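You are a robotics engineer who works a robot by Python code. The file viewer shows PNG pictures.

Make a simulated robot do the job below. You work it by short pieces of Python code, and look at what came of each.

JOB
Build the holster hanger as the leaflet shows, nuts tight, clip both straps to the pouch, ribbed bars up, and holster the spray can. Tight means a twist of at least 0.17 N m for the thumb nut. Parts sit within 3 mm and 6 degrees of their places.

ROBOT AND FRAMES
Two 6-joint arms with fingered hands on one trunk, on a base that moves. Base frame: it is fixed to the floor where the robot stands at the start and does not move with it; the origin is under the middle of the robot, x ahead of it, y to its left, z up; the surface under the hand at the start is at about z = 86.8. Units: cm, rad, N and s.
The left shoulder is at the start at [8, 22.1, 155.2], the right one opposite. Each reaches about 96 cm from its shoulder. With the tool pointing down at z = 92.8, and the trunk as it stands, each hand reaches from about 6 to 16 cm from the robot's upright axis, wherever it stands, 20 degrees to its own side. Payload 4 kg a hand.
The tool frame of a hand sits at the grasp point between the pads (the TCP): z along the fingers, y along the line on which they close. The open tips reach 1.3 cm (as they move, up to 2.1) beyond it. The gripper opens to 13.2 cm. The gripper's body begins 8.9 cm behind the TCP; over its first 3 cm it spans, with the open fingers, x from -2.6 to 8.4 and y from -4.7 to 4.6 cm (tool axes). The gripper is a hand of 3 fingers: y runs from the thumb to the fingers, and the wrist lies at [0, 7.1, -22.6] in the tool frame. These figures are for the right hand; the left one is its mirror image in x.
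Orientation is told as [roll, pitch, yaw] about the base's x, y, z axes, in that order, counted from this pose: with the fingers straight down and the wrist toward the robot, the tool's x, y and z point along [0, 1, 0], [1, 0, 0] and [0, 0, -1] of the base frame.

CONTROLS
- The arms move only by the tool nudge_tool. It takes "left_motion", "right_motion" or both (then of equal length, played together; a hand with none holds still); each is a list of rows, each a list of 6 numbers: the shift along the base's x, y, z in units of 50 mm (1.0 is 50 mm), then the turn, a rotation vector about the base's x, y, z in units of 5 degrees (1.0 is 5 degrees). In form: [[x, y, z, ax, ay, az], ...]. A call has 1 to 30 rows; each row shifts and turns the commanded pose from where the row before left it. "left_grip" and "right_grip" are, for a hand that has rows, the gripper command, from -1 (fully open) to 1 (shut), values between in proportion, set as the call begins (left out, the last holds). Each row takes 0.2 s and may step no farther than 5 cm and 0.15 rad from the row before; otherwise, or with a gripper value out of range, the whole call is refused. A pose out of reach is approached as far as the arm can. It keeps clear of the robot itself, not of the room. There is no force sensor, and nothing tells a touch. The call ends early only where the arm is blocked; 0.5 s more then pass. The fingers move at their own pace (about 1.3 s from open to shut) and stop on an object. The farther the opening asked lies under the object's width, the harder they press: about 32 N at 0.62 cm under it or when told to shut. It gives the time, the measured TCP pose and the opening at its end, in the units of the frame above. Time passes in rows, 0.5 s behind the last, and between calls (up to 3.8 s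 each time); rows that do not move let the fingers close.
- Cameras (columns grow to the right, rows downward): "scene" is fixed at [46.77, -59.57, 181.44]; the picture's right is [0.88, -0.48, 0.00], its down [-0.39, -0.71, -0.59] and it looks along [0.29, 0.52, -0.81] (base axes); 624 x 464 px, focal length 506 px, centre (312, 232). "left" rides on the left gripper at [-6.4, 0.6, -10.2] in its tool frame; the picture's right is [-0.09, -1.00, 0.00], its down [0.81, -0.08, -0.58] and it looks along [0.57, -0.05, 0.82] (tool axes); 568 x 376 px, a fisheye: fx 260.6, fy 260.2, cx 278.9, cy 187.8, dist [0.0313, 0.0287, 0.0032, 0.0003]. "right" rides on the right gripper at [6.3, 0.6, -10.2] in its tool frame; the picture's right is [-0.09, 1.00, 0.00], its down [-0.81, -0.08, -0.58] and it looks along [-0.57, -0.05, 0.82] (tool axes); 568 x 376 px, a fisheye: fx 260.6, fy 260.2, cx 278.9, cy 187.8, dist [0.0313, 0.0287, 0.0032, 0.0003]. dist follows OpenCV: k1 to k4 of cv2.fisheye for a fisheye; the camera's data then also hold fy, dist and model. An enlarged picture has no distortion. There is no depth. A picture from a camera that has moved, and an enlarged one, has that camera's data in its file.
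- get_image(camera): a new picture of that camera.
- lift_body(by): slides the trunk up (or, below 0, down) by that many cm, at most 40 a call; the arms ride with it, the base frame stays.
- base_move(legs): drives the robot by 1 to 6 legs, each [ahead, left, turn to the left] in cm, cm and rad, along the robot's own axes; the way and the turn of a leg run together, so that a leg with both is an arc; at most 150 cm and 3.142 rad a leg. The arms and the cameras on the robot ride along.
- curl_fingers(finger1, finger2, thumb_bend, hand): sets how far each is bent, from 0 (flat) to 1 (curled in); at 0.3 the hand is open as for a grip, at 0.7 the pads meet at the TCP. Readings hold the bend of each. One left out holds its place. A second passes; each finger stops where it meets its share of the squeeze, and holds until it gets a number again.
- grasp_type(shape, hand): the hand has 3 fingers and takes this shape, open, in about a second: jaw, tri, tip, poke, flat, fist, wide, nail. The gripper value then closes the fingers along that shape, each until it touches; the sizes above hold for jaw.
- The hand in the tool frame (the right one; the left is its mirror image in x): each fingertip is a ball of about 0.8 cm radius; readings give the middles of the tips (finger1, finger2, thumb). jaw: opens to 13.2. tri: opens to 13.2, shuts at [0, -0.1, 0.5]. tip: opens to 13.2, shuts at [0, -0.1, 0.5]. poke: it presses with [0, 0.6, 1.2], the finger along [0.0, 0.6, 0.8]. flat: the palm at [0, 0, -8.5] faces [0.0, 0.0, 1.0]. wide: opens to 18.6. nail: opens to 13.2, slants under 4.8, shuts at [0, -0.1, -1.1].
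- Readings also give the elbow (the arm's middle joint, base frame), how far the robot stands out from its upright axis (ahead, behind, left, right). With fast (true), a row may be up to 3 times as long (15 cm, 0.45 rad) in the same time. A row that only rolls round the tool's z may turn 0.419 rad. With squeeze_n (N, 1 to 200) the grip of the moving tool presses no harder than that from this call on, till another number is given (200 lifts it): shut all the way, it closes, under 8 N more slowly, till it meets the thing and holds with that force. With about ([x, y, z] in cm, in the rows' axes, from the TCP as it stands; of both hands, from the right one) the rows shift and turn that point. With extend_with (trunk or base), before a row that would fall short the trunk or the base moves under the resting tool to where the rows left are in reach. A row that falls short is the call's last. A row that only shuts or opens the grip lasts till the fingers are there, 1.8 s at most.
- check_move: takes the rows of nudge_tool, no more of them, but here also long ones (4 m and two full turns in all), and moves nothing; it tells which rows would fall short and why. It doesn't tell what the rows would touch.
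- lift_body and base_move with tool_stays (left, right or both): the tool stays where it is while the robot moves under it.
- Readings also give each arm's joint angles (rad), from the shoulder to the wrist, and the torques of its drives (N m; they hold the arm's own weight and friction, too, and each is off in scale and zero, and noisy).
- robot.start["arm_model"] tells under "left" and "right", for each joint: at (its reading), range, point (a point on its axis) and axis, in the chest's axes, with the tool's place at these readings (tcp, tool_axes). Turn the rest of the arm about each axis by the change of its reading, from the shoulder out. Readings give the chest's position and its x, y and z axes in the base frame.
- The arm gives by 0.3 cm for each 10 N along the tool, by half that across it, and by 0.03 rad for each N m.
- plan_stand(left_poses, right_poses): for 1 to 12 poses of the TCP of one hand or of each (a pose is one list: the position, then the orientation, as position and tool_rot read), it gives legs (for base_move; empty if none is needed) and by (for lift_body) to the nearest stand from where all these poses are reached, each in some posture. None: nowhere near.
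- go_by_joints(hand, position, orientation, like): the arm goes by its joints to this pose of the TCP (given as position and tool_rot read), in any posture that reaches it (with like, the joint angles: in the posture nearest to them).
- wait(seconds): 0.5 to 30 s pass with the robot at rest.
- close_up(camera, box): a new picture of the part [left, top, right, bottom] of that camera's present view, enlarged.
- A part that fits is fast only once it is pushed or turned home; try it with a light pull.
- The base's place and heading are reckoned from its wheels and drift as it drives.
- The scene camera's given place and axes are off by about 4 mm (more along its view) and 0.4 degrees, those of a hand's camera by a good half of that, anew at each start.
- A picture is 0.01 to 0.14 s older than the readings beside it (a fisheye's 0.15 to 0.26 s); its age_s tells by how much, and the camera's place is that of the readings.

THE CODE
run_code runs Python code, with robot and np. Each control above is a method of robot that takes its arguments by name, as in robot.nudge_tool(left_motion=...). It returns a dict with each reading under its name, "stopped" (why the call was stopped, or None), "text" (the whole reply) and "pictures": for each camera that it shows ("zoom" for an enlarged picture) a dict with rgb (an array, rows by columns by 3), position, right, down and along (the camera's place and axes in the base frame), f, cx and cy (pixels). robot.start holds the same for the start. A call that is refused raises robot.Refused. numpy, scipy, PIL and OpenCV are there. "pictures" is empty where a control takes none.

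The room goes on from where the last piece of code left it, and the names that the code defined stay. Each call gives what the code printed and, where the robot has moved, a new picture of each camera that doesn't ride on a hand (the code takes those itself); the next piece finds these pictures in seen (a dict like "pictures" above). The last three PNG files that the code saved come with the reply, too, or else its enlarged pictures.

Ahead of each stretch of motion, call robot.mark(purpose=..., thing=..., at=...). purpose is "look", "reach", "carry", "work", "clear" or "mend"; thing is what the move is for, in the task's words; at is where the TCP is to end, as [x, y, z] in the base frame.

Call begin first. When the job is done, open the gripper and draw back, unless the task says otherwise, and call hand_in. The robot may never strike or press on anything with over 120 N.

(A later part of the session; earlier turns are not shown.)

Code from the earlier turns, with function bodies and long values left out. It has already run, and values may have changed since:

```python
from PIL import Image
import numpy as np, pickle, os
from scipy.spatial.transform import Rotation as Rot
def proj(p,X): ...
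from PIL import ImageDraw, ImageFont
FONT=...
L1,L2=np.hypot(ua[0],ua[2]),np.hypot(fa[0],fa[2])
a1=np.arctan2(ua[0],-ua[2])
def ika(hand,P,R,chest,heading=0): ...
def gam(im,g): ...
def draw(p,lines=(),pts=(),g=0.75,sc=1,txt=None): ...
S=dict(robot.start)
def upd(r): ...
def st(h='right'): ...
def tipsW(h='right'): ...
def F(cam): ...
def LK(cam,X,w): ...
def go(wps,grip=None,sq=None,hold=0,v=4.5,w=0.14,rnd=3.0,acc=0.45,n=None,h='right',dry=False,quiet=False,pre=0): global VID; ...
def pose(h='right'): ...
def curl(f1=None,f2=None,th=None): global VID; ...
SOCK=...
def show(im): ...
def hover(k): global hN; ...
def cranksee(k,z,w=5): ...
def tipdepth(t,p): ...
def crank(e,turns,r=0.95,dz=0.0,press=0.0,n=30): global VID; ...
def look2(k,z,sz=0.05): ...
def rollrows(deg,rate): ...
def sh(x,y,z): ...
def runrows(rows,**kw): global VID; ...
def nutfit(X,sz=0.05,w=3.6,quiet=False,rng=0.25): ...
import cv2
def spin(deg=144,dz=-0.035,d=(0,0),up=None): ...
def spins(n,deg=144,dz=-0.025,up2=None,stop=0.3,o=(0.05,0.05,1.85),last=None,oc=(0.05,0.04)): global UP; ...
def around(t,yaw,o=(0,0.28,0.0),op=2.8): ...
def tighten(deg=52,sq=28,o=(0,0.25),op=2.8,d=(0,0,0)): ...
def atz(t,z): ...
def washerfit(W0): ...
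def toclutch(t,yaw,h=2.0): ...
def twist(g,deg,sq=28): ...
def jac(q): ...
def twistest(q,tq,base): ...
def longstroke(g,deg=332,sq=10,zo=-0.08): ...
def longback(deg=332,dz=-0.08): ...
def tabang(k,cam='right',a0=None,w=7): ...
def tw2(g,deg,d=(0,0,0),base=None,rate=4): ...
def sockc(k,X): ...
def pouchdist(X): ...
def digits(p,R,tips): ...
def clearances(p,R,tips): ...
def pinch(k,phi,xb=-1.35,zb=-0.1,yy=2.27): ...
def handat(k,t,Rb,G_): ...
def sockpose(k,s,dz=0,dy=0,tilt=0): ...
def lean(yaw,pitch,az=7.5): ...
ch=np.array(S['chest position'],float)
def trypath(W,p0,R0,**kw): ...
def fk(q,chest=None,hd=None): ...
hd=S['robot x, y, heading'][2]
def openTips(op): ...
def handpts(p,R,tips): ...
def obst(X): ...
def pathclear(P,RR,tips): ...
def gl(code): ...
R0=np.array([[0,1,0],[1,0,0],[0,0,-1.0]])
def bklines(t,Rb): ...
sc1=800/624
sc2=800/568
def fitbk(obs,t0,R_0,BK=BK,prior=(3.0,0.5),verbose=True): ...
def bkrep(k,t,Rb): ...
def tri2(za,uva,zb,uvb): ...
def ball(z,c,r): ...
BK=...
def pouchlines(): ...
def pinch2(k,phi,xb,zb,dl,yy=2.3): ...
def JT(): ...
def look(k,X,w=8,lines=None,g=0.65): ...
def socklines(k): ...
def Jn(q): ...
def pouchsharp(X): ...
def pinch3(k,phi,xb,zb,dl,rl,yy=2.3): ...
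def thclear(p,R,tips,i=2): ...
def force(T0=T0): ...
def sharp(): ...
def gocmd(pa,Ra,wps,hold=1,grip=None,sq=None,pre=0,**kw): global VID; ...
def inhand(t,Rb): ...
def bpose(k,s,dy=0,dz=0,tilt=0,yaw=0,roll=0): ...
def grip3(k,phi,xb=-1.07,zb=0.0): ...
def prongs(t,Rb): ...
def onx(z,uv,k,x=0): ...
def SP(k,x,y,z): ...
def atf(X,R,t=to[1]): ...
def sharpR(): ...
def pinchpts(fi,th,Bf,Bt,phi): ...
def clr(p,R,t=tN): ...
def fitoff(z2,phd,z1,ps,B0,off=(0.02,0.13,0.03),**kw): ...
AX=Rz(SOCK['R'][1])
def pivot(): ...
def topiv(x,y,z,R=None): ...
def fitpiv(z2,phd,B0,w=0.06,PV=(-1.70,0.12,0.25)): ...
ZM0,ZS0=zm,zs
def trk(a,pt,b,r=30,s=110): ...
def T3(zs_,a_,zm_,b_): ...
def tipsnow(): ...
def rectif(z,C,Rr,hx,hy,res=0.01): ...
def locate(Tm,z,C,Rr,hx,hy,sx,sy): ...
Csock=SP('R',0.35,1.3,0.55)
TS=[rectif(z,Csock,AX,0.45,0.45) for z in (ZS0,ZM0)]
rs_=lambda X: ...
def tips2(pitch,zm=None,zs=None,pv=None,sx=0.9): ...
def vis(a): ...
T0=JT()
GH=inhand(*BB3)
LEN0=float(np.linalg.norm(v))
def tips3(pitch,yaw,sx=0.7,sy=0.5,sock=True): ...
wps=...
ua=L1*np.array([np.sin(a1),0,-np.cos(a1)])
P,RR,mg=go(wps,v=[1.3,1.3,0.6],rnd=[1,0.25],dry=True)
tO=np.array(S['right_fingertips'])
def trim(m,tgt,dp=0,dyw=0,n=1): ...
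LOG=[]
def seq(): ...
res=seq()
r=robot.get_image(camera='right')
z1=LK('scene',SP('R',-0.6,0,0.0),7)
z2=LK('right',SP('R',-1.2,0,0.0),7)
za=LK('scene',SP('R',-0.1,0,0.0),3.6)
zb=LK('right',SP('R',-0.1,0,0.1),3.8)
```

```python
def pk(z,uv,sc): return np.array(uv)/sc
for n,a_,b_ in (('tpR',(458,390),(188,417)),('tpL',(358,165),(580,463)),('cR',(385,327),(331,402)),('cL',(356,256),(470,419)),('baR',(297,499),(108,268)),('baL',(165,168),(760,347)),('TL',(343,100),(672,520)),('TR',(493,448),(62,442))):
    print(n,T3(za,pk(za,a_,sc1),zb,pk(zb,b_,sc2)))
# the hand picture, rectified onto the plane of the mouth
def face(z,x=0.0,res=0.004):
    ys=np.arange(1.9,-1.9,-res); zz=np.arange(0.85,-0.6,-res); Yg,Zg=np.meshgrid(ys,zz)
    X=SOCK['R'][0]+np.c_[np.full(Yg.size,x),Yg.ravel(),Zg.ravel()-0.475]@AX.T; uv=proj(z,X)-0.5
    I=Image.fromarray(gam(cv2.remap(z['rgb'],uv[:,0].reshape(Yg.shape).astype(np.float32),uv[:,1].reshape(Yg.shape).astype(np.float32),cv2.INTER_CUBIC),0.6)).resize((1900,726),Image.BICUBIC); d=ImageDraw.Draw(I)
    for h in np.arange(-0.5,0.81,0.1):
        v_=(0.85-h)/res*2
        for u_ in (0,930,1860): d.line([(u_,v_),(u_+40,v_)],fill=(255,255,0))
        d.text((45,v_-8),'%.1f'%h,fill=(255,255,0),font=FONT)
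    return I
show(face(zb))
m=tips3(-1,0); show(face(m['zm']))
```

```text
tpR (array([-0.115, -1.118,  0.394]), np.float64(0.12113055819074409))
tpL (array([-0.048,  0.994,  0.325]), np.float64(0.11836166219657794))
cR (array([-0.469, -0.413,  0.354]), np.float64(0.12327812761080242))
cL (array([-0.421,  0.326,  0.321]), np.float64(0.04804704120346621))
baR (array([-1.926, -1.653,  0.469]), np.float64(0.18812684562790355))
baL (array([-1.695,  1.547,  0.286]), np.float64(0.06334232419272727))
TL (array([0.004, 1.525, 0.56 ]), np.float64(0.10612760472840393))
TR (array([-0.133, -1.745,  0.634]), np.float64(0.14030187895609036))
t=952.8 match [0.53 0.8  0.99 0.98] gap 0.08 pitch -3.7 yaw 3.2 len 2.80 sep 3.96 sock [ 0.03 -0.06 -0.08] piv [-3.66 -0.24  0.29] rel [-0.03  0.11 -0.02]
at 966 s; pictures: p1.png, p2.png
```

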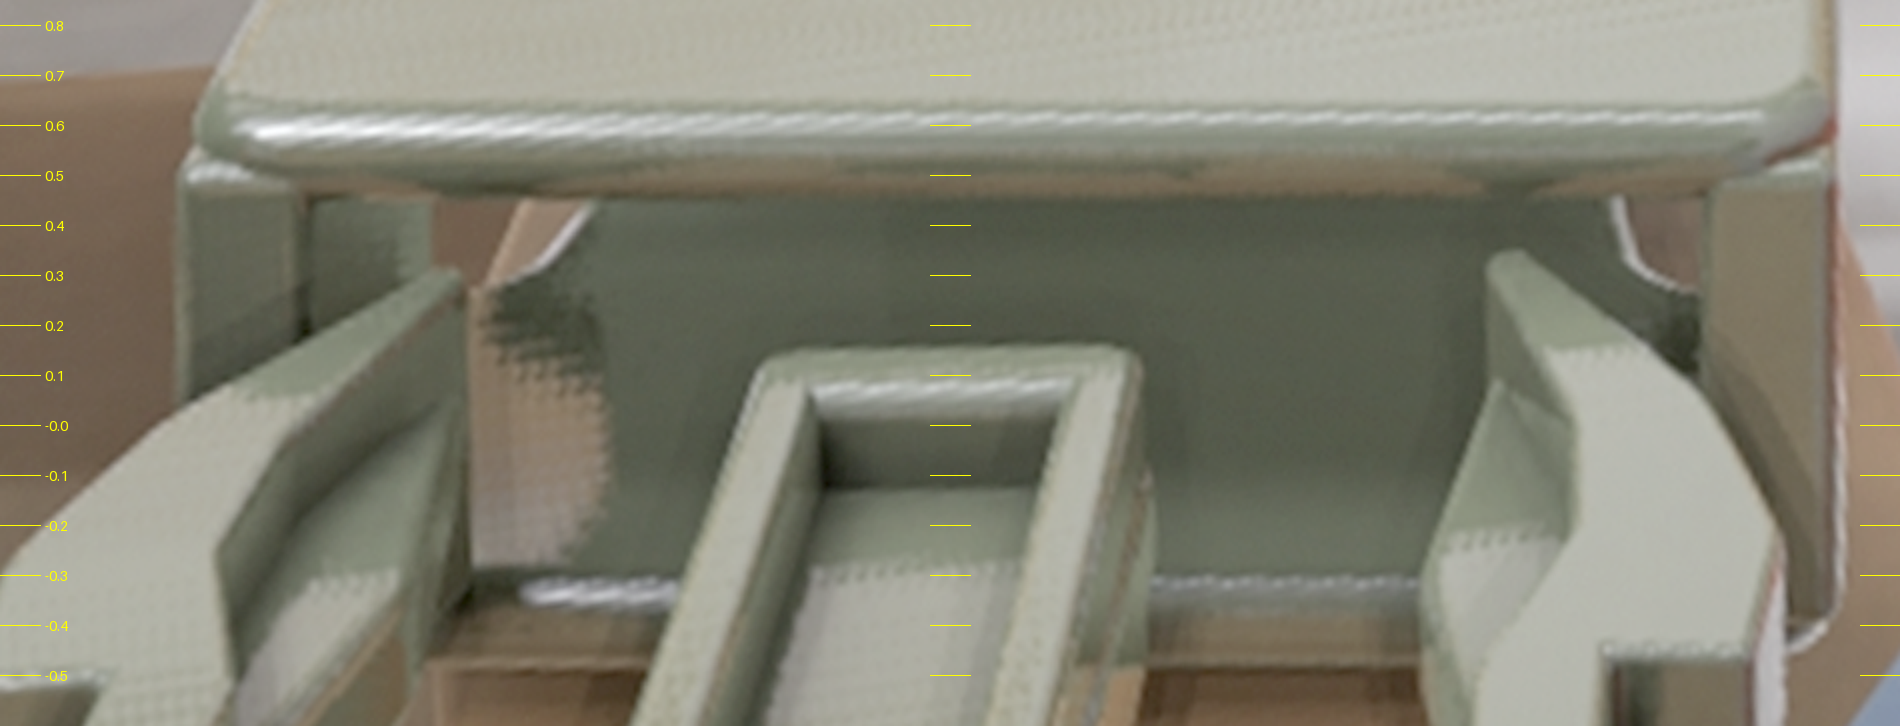

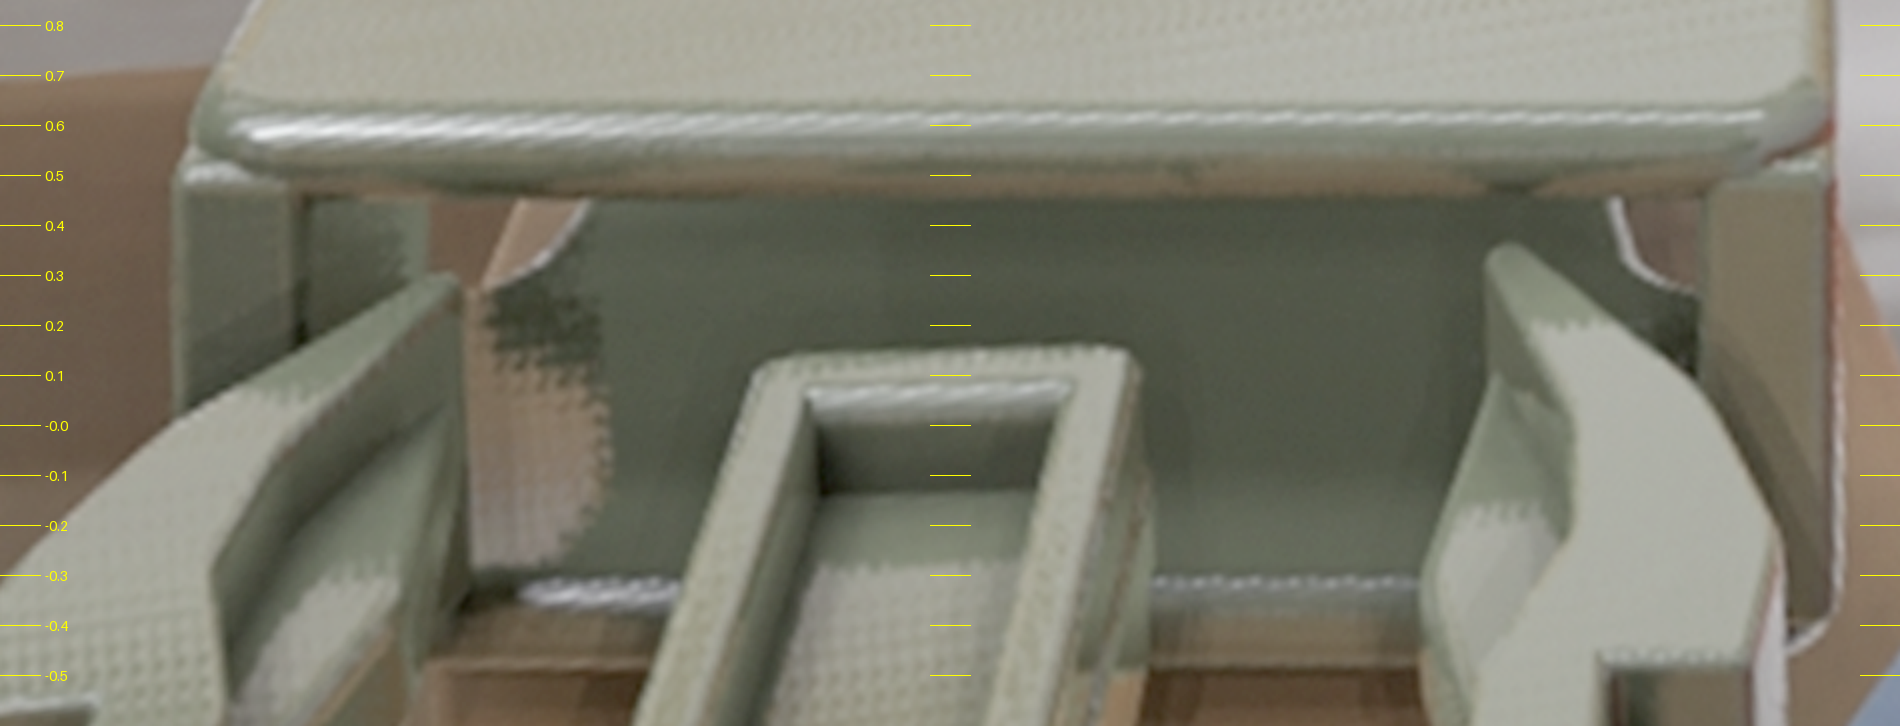

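```python
m=tips3(-2,1)
ims=[face(LOG[3]['zm']),face(LOG[4]['zm']),face(m['zm'])]
M=Image.new('RGB',(1900,726*3))
for i,I in enumerate(ims): M.paste(I,(0,726*i))
M.resize((1425,1633),Image.LANCZOS).save('f3.png')
show(draw(m['zs'],sc=2))
```

```text
t=952.8 match [0.42 0.49 0.99 0.98] gap 0.45 pitch 7.5 yaw 12.0 len 2.79 sep 3.96 sock [ 0.03 -0.06 -0.07] piv [-3.66 -0.24  0.29] rel [-0.14  0.66  0.68]
at 970 s; pictures: f3.png, p3.png
```

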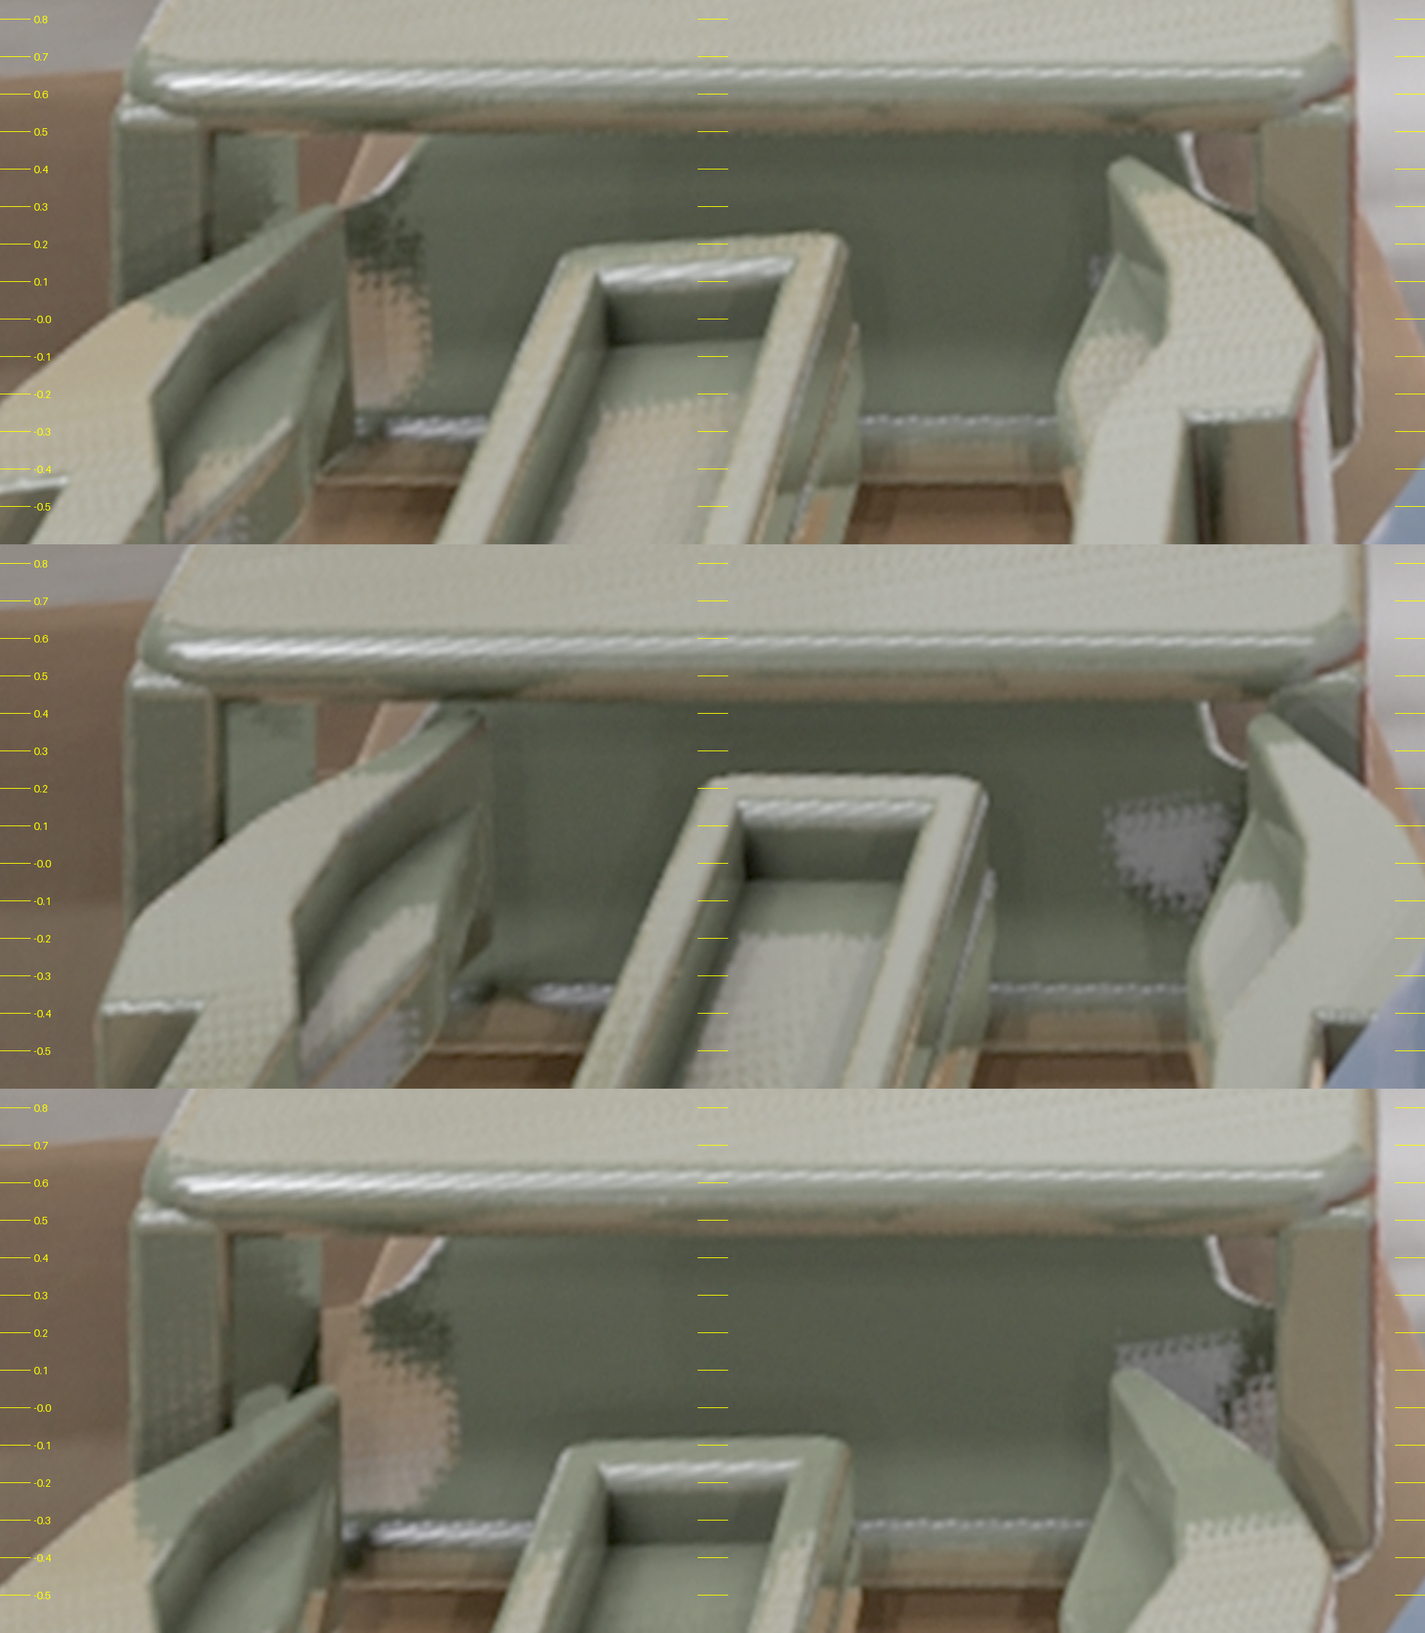

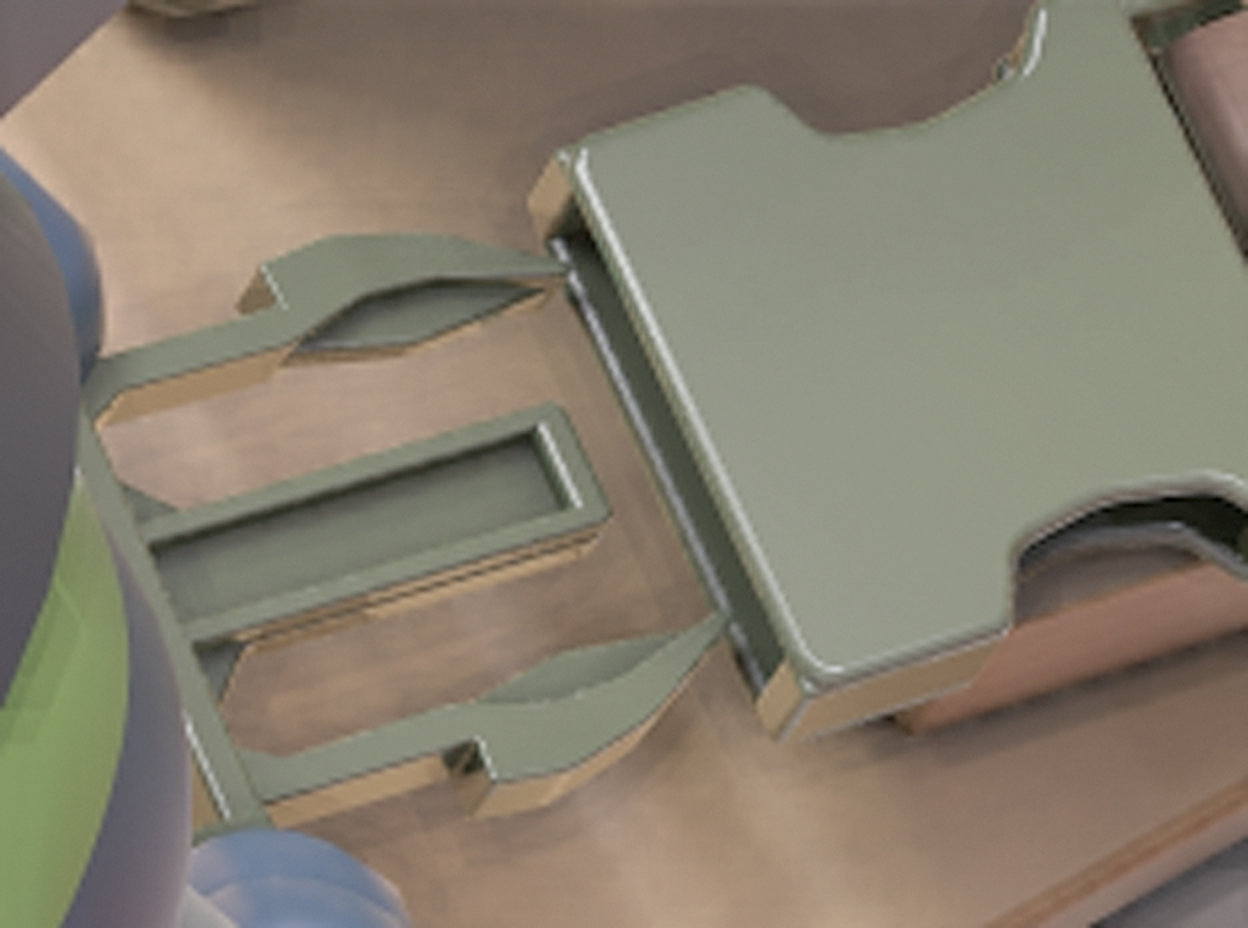

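```python
LEN0=2.8; LOG2=[]
def meas(ps):
    best=None
    for p_ in ps:
        m=tips3(p_,0,sx=0.5,sy=0.5)
        if best is None or m['qb']>best['qb']: best=m
        if m['qb']>0.7: break
    p,R=pose(); best['R']=R; best['th']=R.T@(SP('R',*(best['rel']+best['mouth']))-p); LOG2.append(best); return best
def trim2(m,tgt,dp=0,dr=0,dyw=0,n=1):
    Q=Rot.from_euler('xyz',[dr,-dp,dyw],degrees=True).as_matrix(); arm=m['rel']+m['mouth']-m['pv']
    pv=m['pv']+(np.array(tgt)-m['rel'])-(Q@arm-arm); Rn=AX@Q@AX.T@pose()[1]
    go([topiv(*pv,R=Rn)],n=n,hold=1,quiet=True)
def seq2():
    m=meas([-14,-22,-7,-30])
    if m['qb']<0.55 or m['pitch']<-27: return 'unsure/drooped'
    trim2(m,[-0.42,0,0.1],dp=float(np.clip(-4-m['pitch'],0,6.5)),dr=1.5,n=2); c=0.07; fed=False; first=True
    for it in range(7):
        mo=m; m=meas([m['pitch']+(5 if first else 0),m['pitch']-6,m['pitch']+8]); x,y,z=m['rel']
        if m['qb']<0.55 or m['qs']<0.5 or m['gap']>0.25 or m['len']<2.3: return 'unsure'
        if m['pitch']<-24: return 'drooped'
        if not fed and not first: c=float(np.clip(-(m['R']@(m['th']-mo['th']))[2]/(m['t']-mo['t']),0,0.2))
        first=False; hy=float(np.clip(m['ds'][2]+0.09,0,0.09)); print('   creep %.2f hyst %.2f'%(c,hy))
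        if x>0.06 and abs(z)<0.25: break
        if fed and z>0.0 and x>-0.13: trim2(m,[x+0.14,y*0.5,min(z,0.25)-0.2]); continue     # on the upper lip: slide down into the mouth
        if fed: fed=False; trim2(m,[-0.33,0,0.1]); continue
        if x>-0.24 and abs(y)<0.18 and -0.04<z-0.42*c+0.6*hy<0.16:
            fed=True; trim2(m,[0.22,y-np.clip(y,-0.08,0.08),z+np.clip(0.0+0.45*c-hy-z,-0.14,0.05)])
        else: trim2(m,[-0.13 if z>-0.2 else min(x,-0.15),0,0.045+1.3*c-hy])
    else: return 'no entry'
    go([topiv(m['pv'][0]+1.55-m['rel'][0],m['mouth'][1]-0.05,m['mouth'][2]+0.3)],n=3,hold=1)
    return 'in'
res=seq2(); print(res); st(); print(JT())
ims=[face(m_['zm']) for m_ in LOG2[-8:]]
M=Image.new('RGB',(1900*2,726*((len(ims)+1)//2)))
for i,I in enumerate(ims): M.paste(I,(1900*(i%2),726*(i//2)))
M.resize((M.width//2,M.height//2),Image.LANCZOS).save('f3.png')
z1=LK('scene',SP('R',-0.6,0,0.0),7); z2=LK('right',SP('R',-1.2,0,0.0),7); show([draw(z1),draw(z2)])
```

```text
t=952.8 match [0.95 0.81 0.99 0.98] gap 0.07 pitch -11.3 yaw 3.7 len 2.64 sep 3.96 sock [ 0.03 -0.07 -0.07] piv [-3.66 -0.24  0.29] rel [-0.26  0.13 -0.5 ]
t=974.6 match [0.91 0.76 1.   0.95] gap 0.04 pitch -5.2 yaw 3.7 len 2.63 sep 4.01 sock [ 0.03 -0.03 -0.07] piv [-3.88 -0.36  0.48] rel [-0.43 -0.03  0.07]
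   creep 0.07 hyst 0.02
t=975.4 match [0.9  0.76 0.99 0.94] gap 0.03 pitch -5.8 yaw 3.9 len 2.68 sep 4.01 sock [ 0.02  0.   -0.07] piv [-3.65 -0.29  0.48] rel [-0.16  0.03  0.02]
   creep 0.04 hyst 0.02
t=976.4 match [0.74 0.8  0.99 0.94] gap 0.08 pitch -5.7 yaw 3.8 len 2.58 sep 4.01 sock [ 0.03 -0.06 -0.07] piv [-3.17 -0.42  0.45] rel [ 0.21 -0.05  0.01]
   creep 0.04 hyst 0.02
rows 4 margin 0.84 can 31.3 every row is in reach
t=977.7 at [ 78.478 -44.187  90.167] err [-0.107  0.064  0.133] rot err [-0.04 -0.04  0.02] yaw 93.0 open 4.03 chest z 153.38
in
t=977.7 [ 78.478 -44.187  90.167] rpy [-33.75   6.07  93.05] open 4.03 tips [[1.21, 3.59, 0.47], [-1.17, 1.08, 0.6], [-0.05, -1.82, 0.32]] bend [0.53, 0.68, 0.64] chest [14.52, 11.04, 153.38]
[-0.62 15.39 -0.14  7.18 -0.03  1.26  0.17]
at 978 s; pictures: scene, f3.png, p4.png
```

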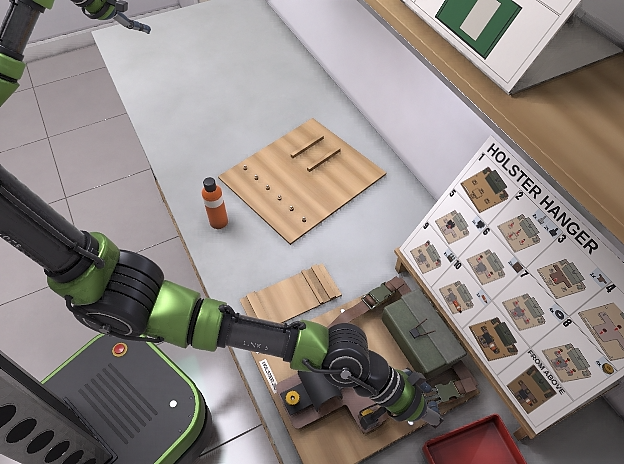

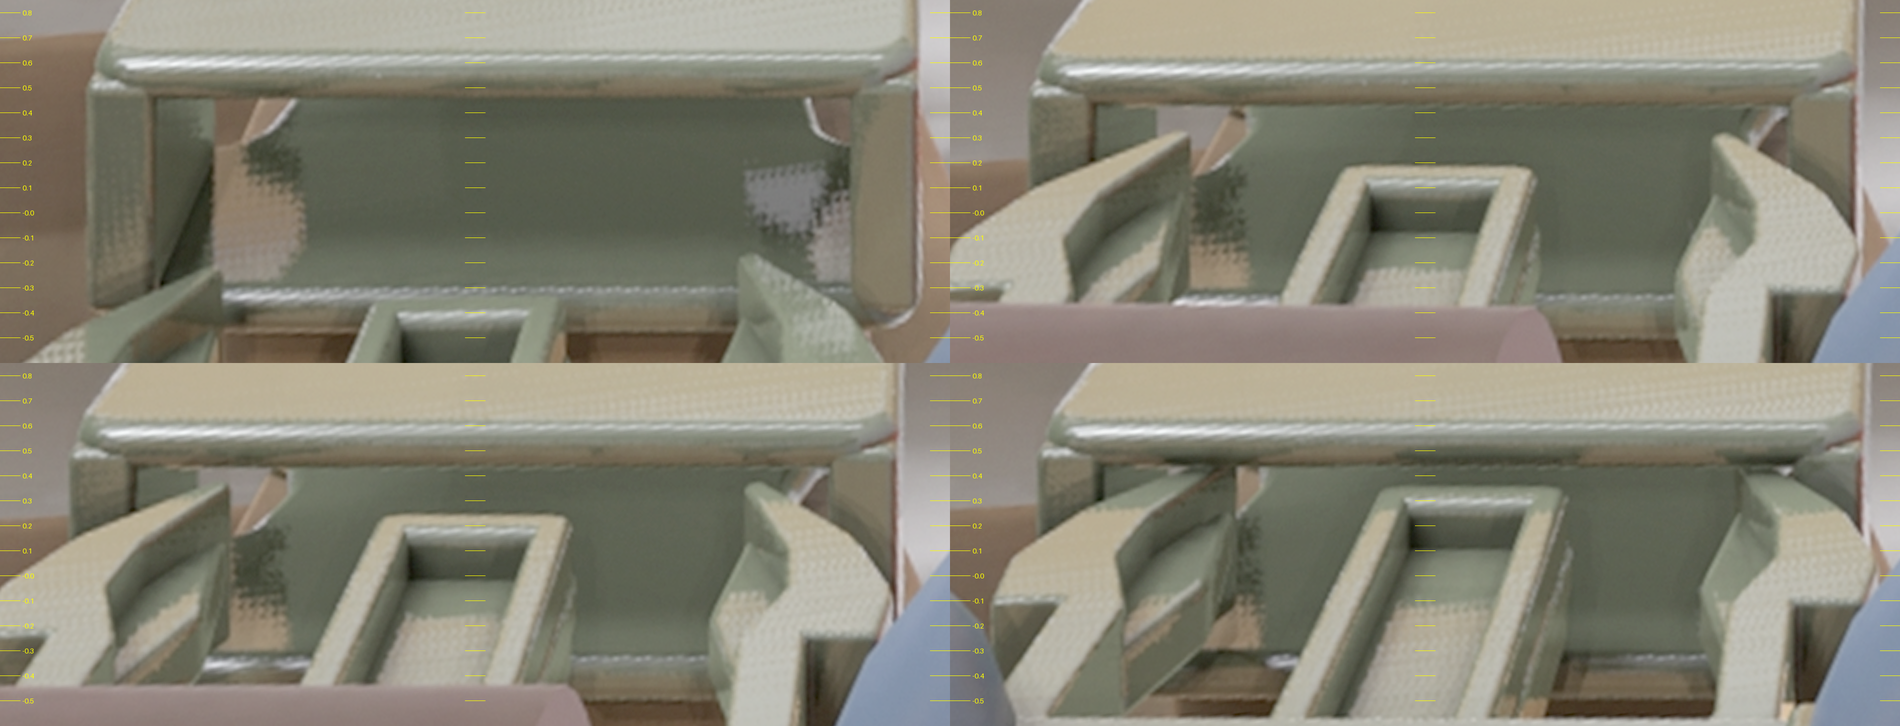

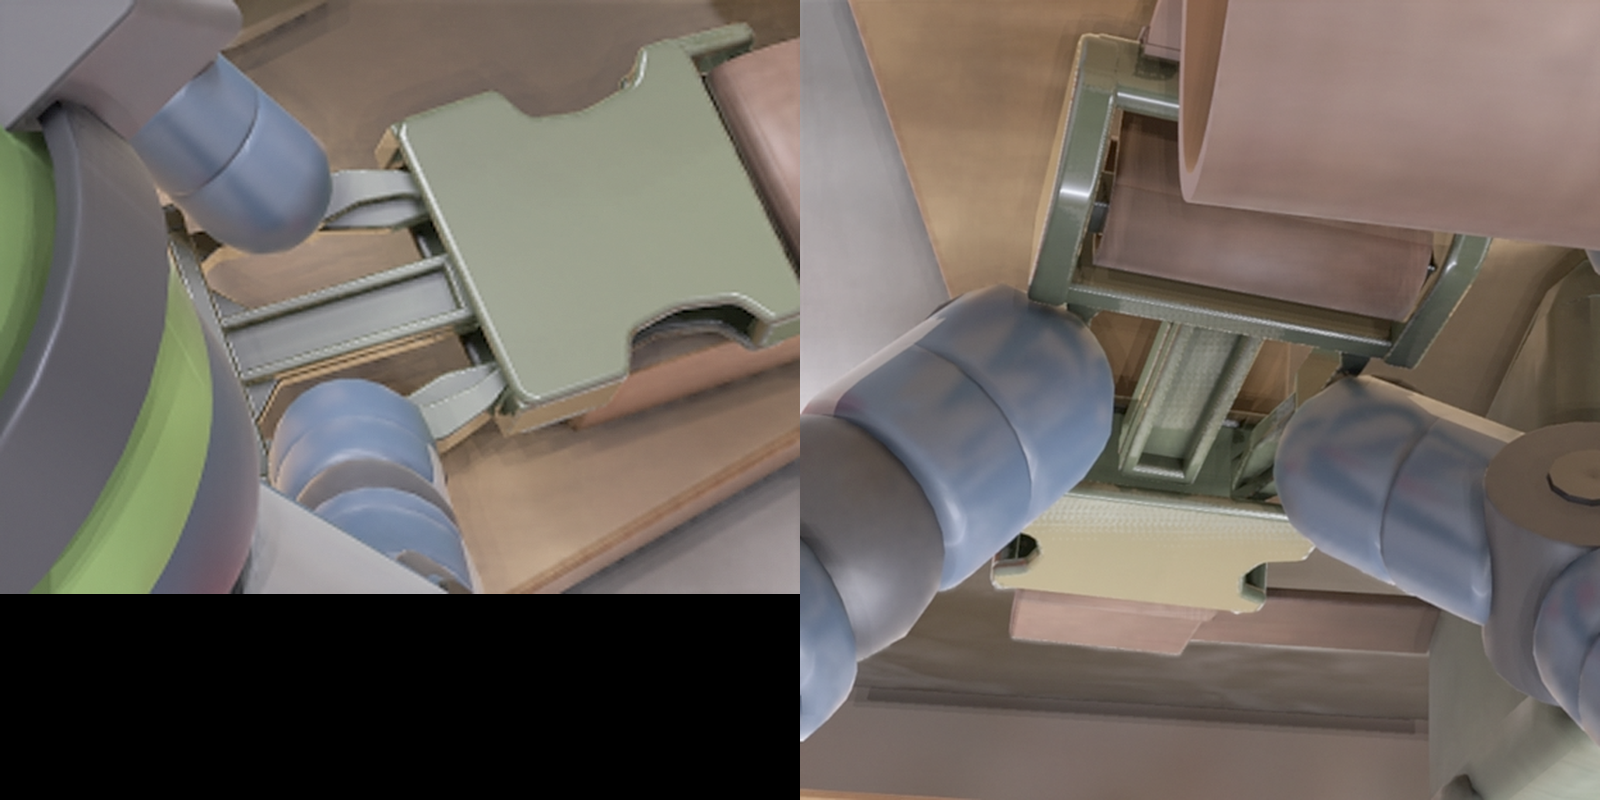

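```python
za=LK('scene',SP('R',-0.9,0,0.0),4.4); zb=LK('right',SP('R',-0.3,0,0.0),3.6); show([draw(za),draw(zb)])
z1=LK('scene',SP('R',-2,0,0.0),8); z2=LK('right',SP('R',-2.4,0,0.0),7); show([draw(z1),draw(z2)])
show(draw(F('right'),sc=2.4))
print([ (sockc('R',t)+[0,0,0.475]).round(2) for t in tipsW()], clr(*pose(),np.array(S['right_fingertips'])))
```

```text
[array([-4.5 ,  3.12, -0.79]), array([-1.89,  1.39,  0.68]), array([-2.16, -1.72,  0.6 ])] [np.float64(2.41), np.float64(0.9), np.float64(4.09)]
at 978 s; pictures: p5.png, p6.png, p7.png
```

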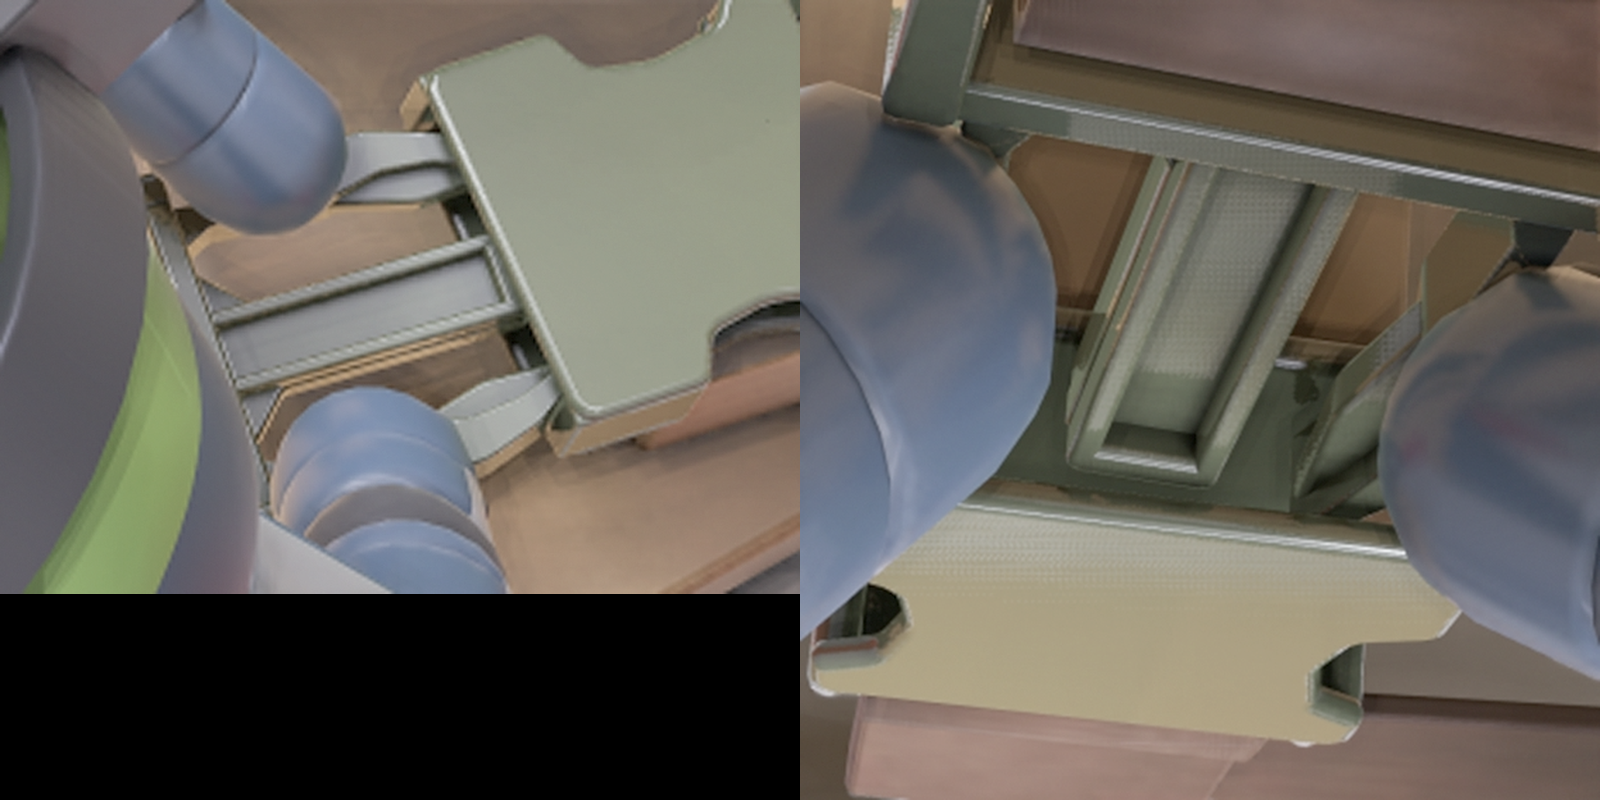

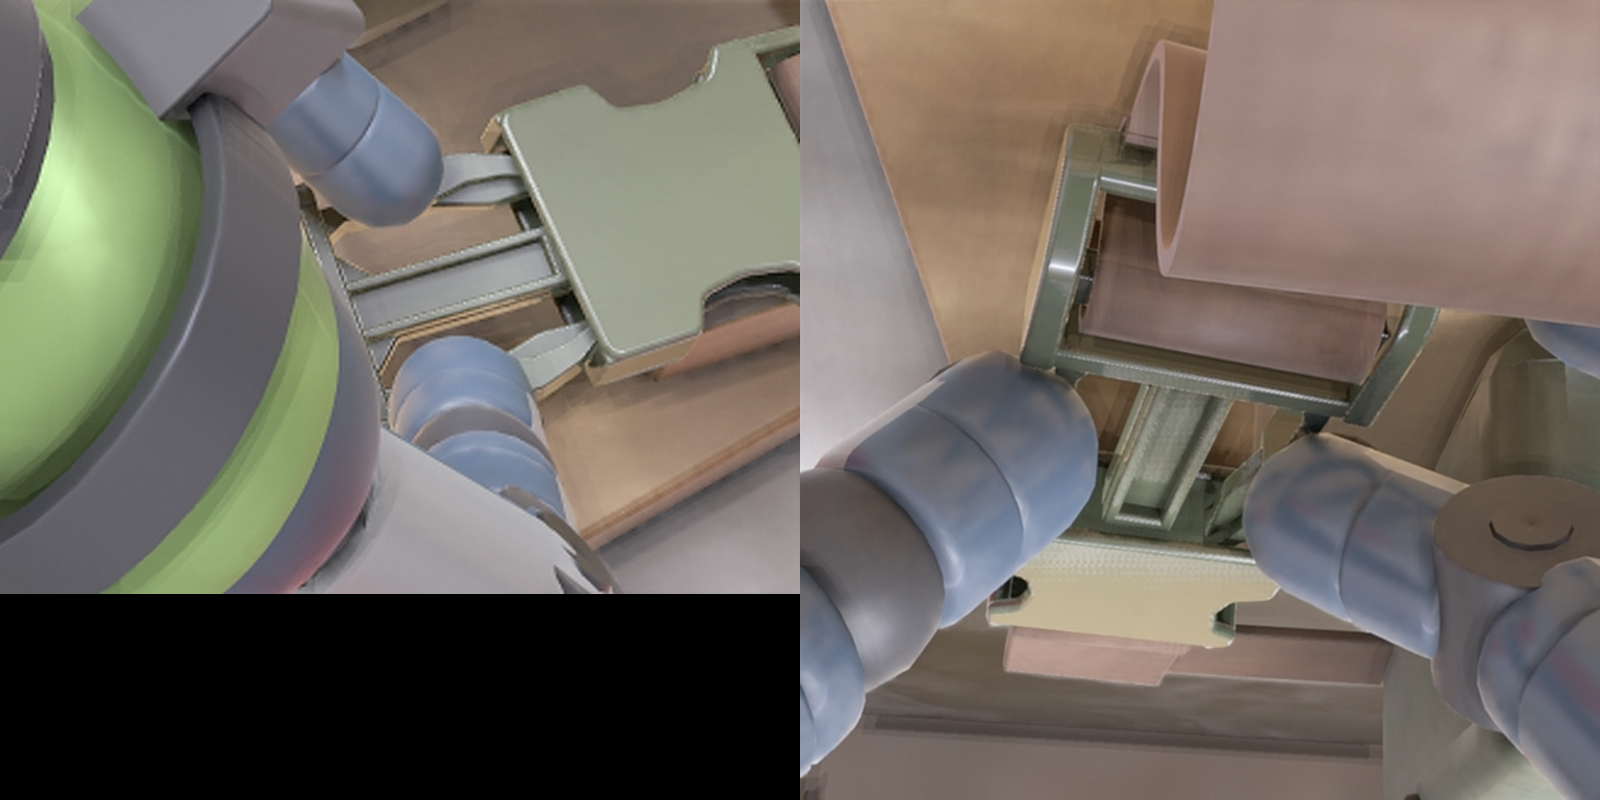

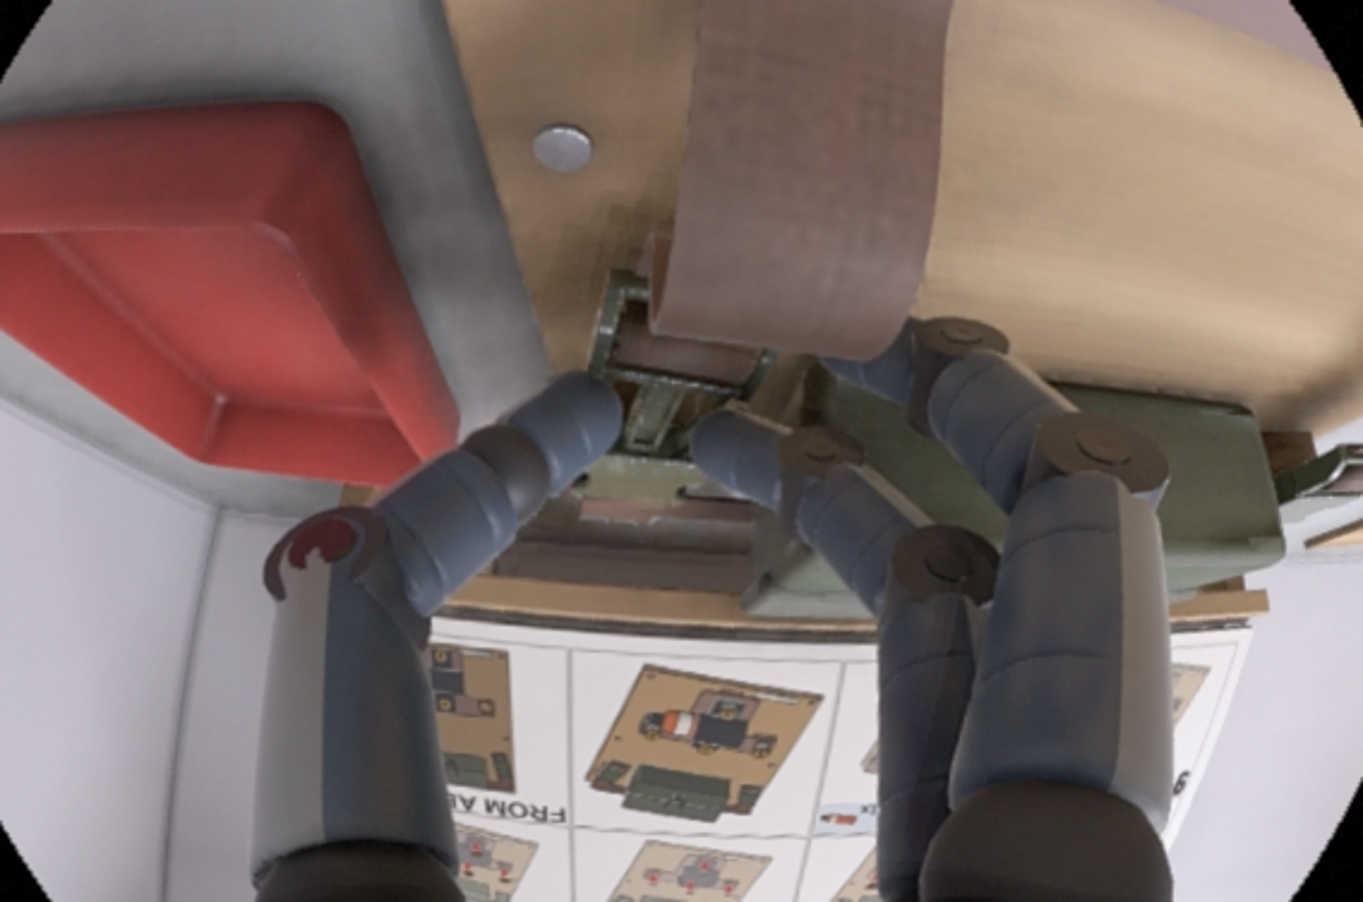

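```python
BK2=dict(BK); BK2.update(jL=[0.0,0.37,0.29],jR=[0.0,-0.37,0.29])
zz=dict(za); zz['position']=np.array(za['position'])-np.array([0,0.05,0.05])
obs=[(zb,{'cR':(266,467),'cL':(413,486),'shR':(85,120)},sc2,0.02),(z2,{'shL':(568,425),'shR':(220,366),'reR':(266,160)},sc2,0.02),(zz,{'cL':(500,230),'cR':(530,314),'jL':(212,313),'jR':(241,394)},sc1,0.025)]
B4=fitbk(obs,*bpose('R',-2.6,0,-0.6,15),BK=BK2); bkrep('R',*B4)
print('centre prong end',[(sockc('R',B4[0]+B4[1]@[2.6,0,z_])+[0,0,0.475]).round(2) for z_ in (0.29,-0.29)],'tail',(sockc('R',B4[0]+B4[1]@[-2.1,0,-0.2])+[0,0,0.475]).round(2))
print([((t-B4[0])@B4[1]).round(2) for t in tipsW()])
show([draw(za,prongs(*B4)+bklines(*B4)[:3]),draw(z2,prongs(*B4)+bklines(*B4)[:3])])
show(face(LK('right',SP('R',-0.4,0.1,0),4.6)))
print(JT(), force(T0))
```

```text
res [ 0.3 -0.4  0.4  0.2  0.2  0.4 -0.9  0.4  0.6  0.8  1.3 -0.5 -1.4  0.7 -1.1 -0.5  1.4  1.1  1.5  1.2]
R shoulder rel. slot [-2.44 -0.04 -0.53] roll -0.1 tilt 11.9 yaw -4.2 tips [array([0.67, 0.79, 0.11]), array([ 0.51, -1.31,  0.11])]
centre prong end [array([ 0.04, -0.22,  0.29]), array([ 0.16, -0.23, -0.27])] tail [-4.44  0.1  -1.16]
[array([-2.29,  3.01,  0.22]), array([0.68, 1.46, 1.09]), array([ 0.62, -1.66,  1.01])]
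[-0.62 15.39 -0.14  7.18 -0.03  1.26  0.17] (array([-1.199, -2.388, -0.087]), array([ 0.12, -1.24,  0.35, -0.3 ,  0.48,  0.13]))
at 978 s; pictures: p8.png, p9.png
```

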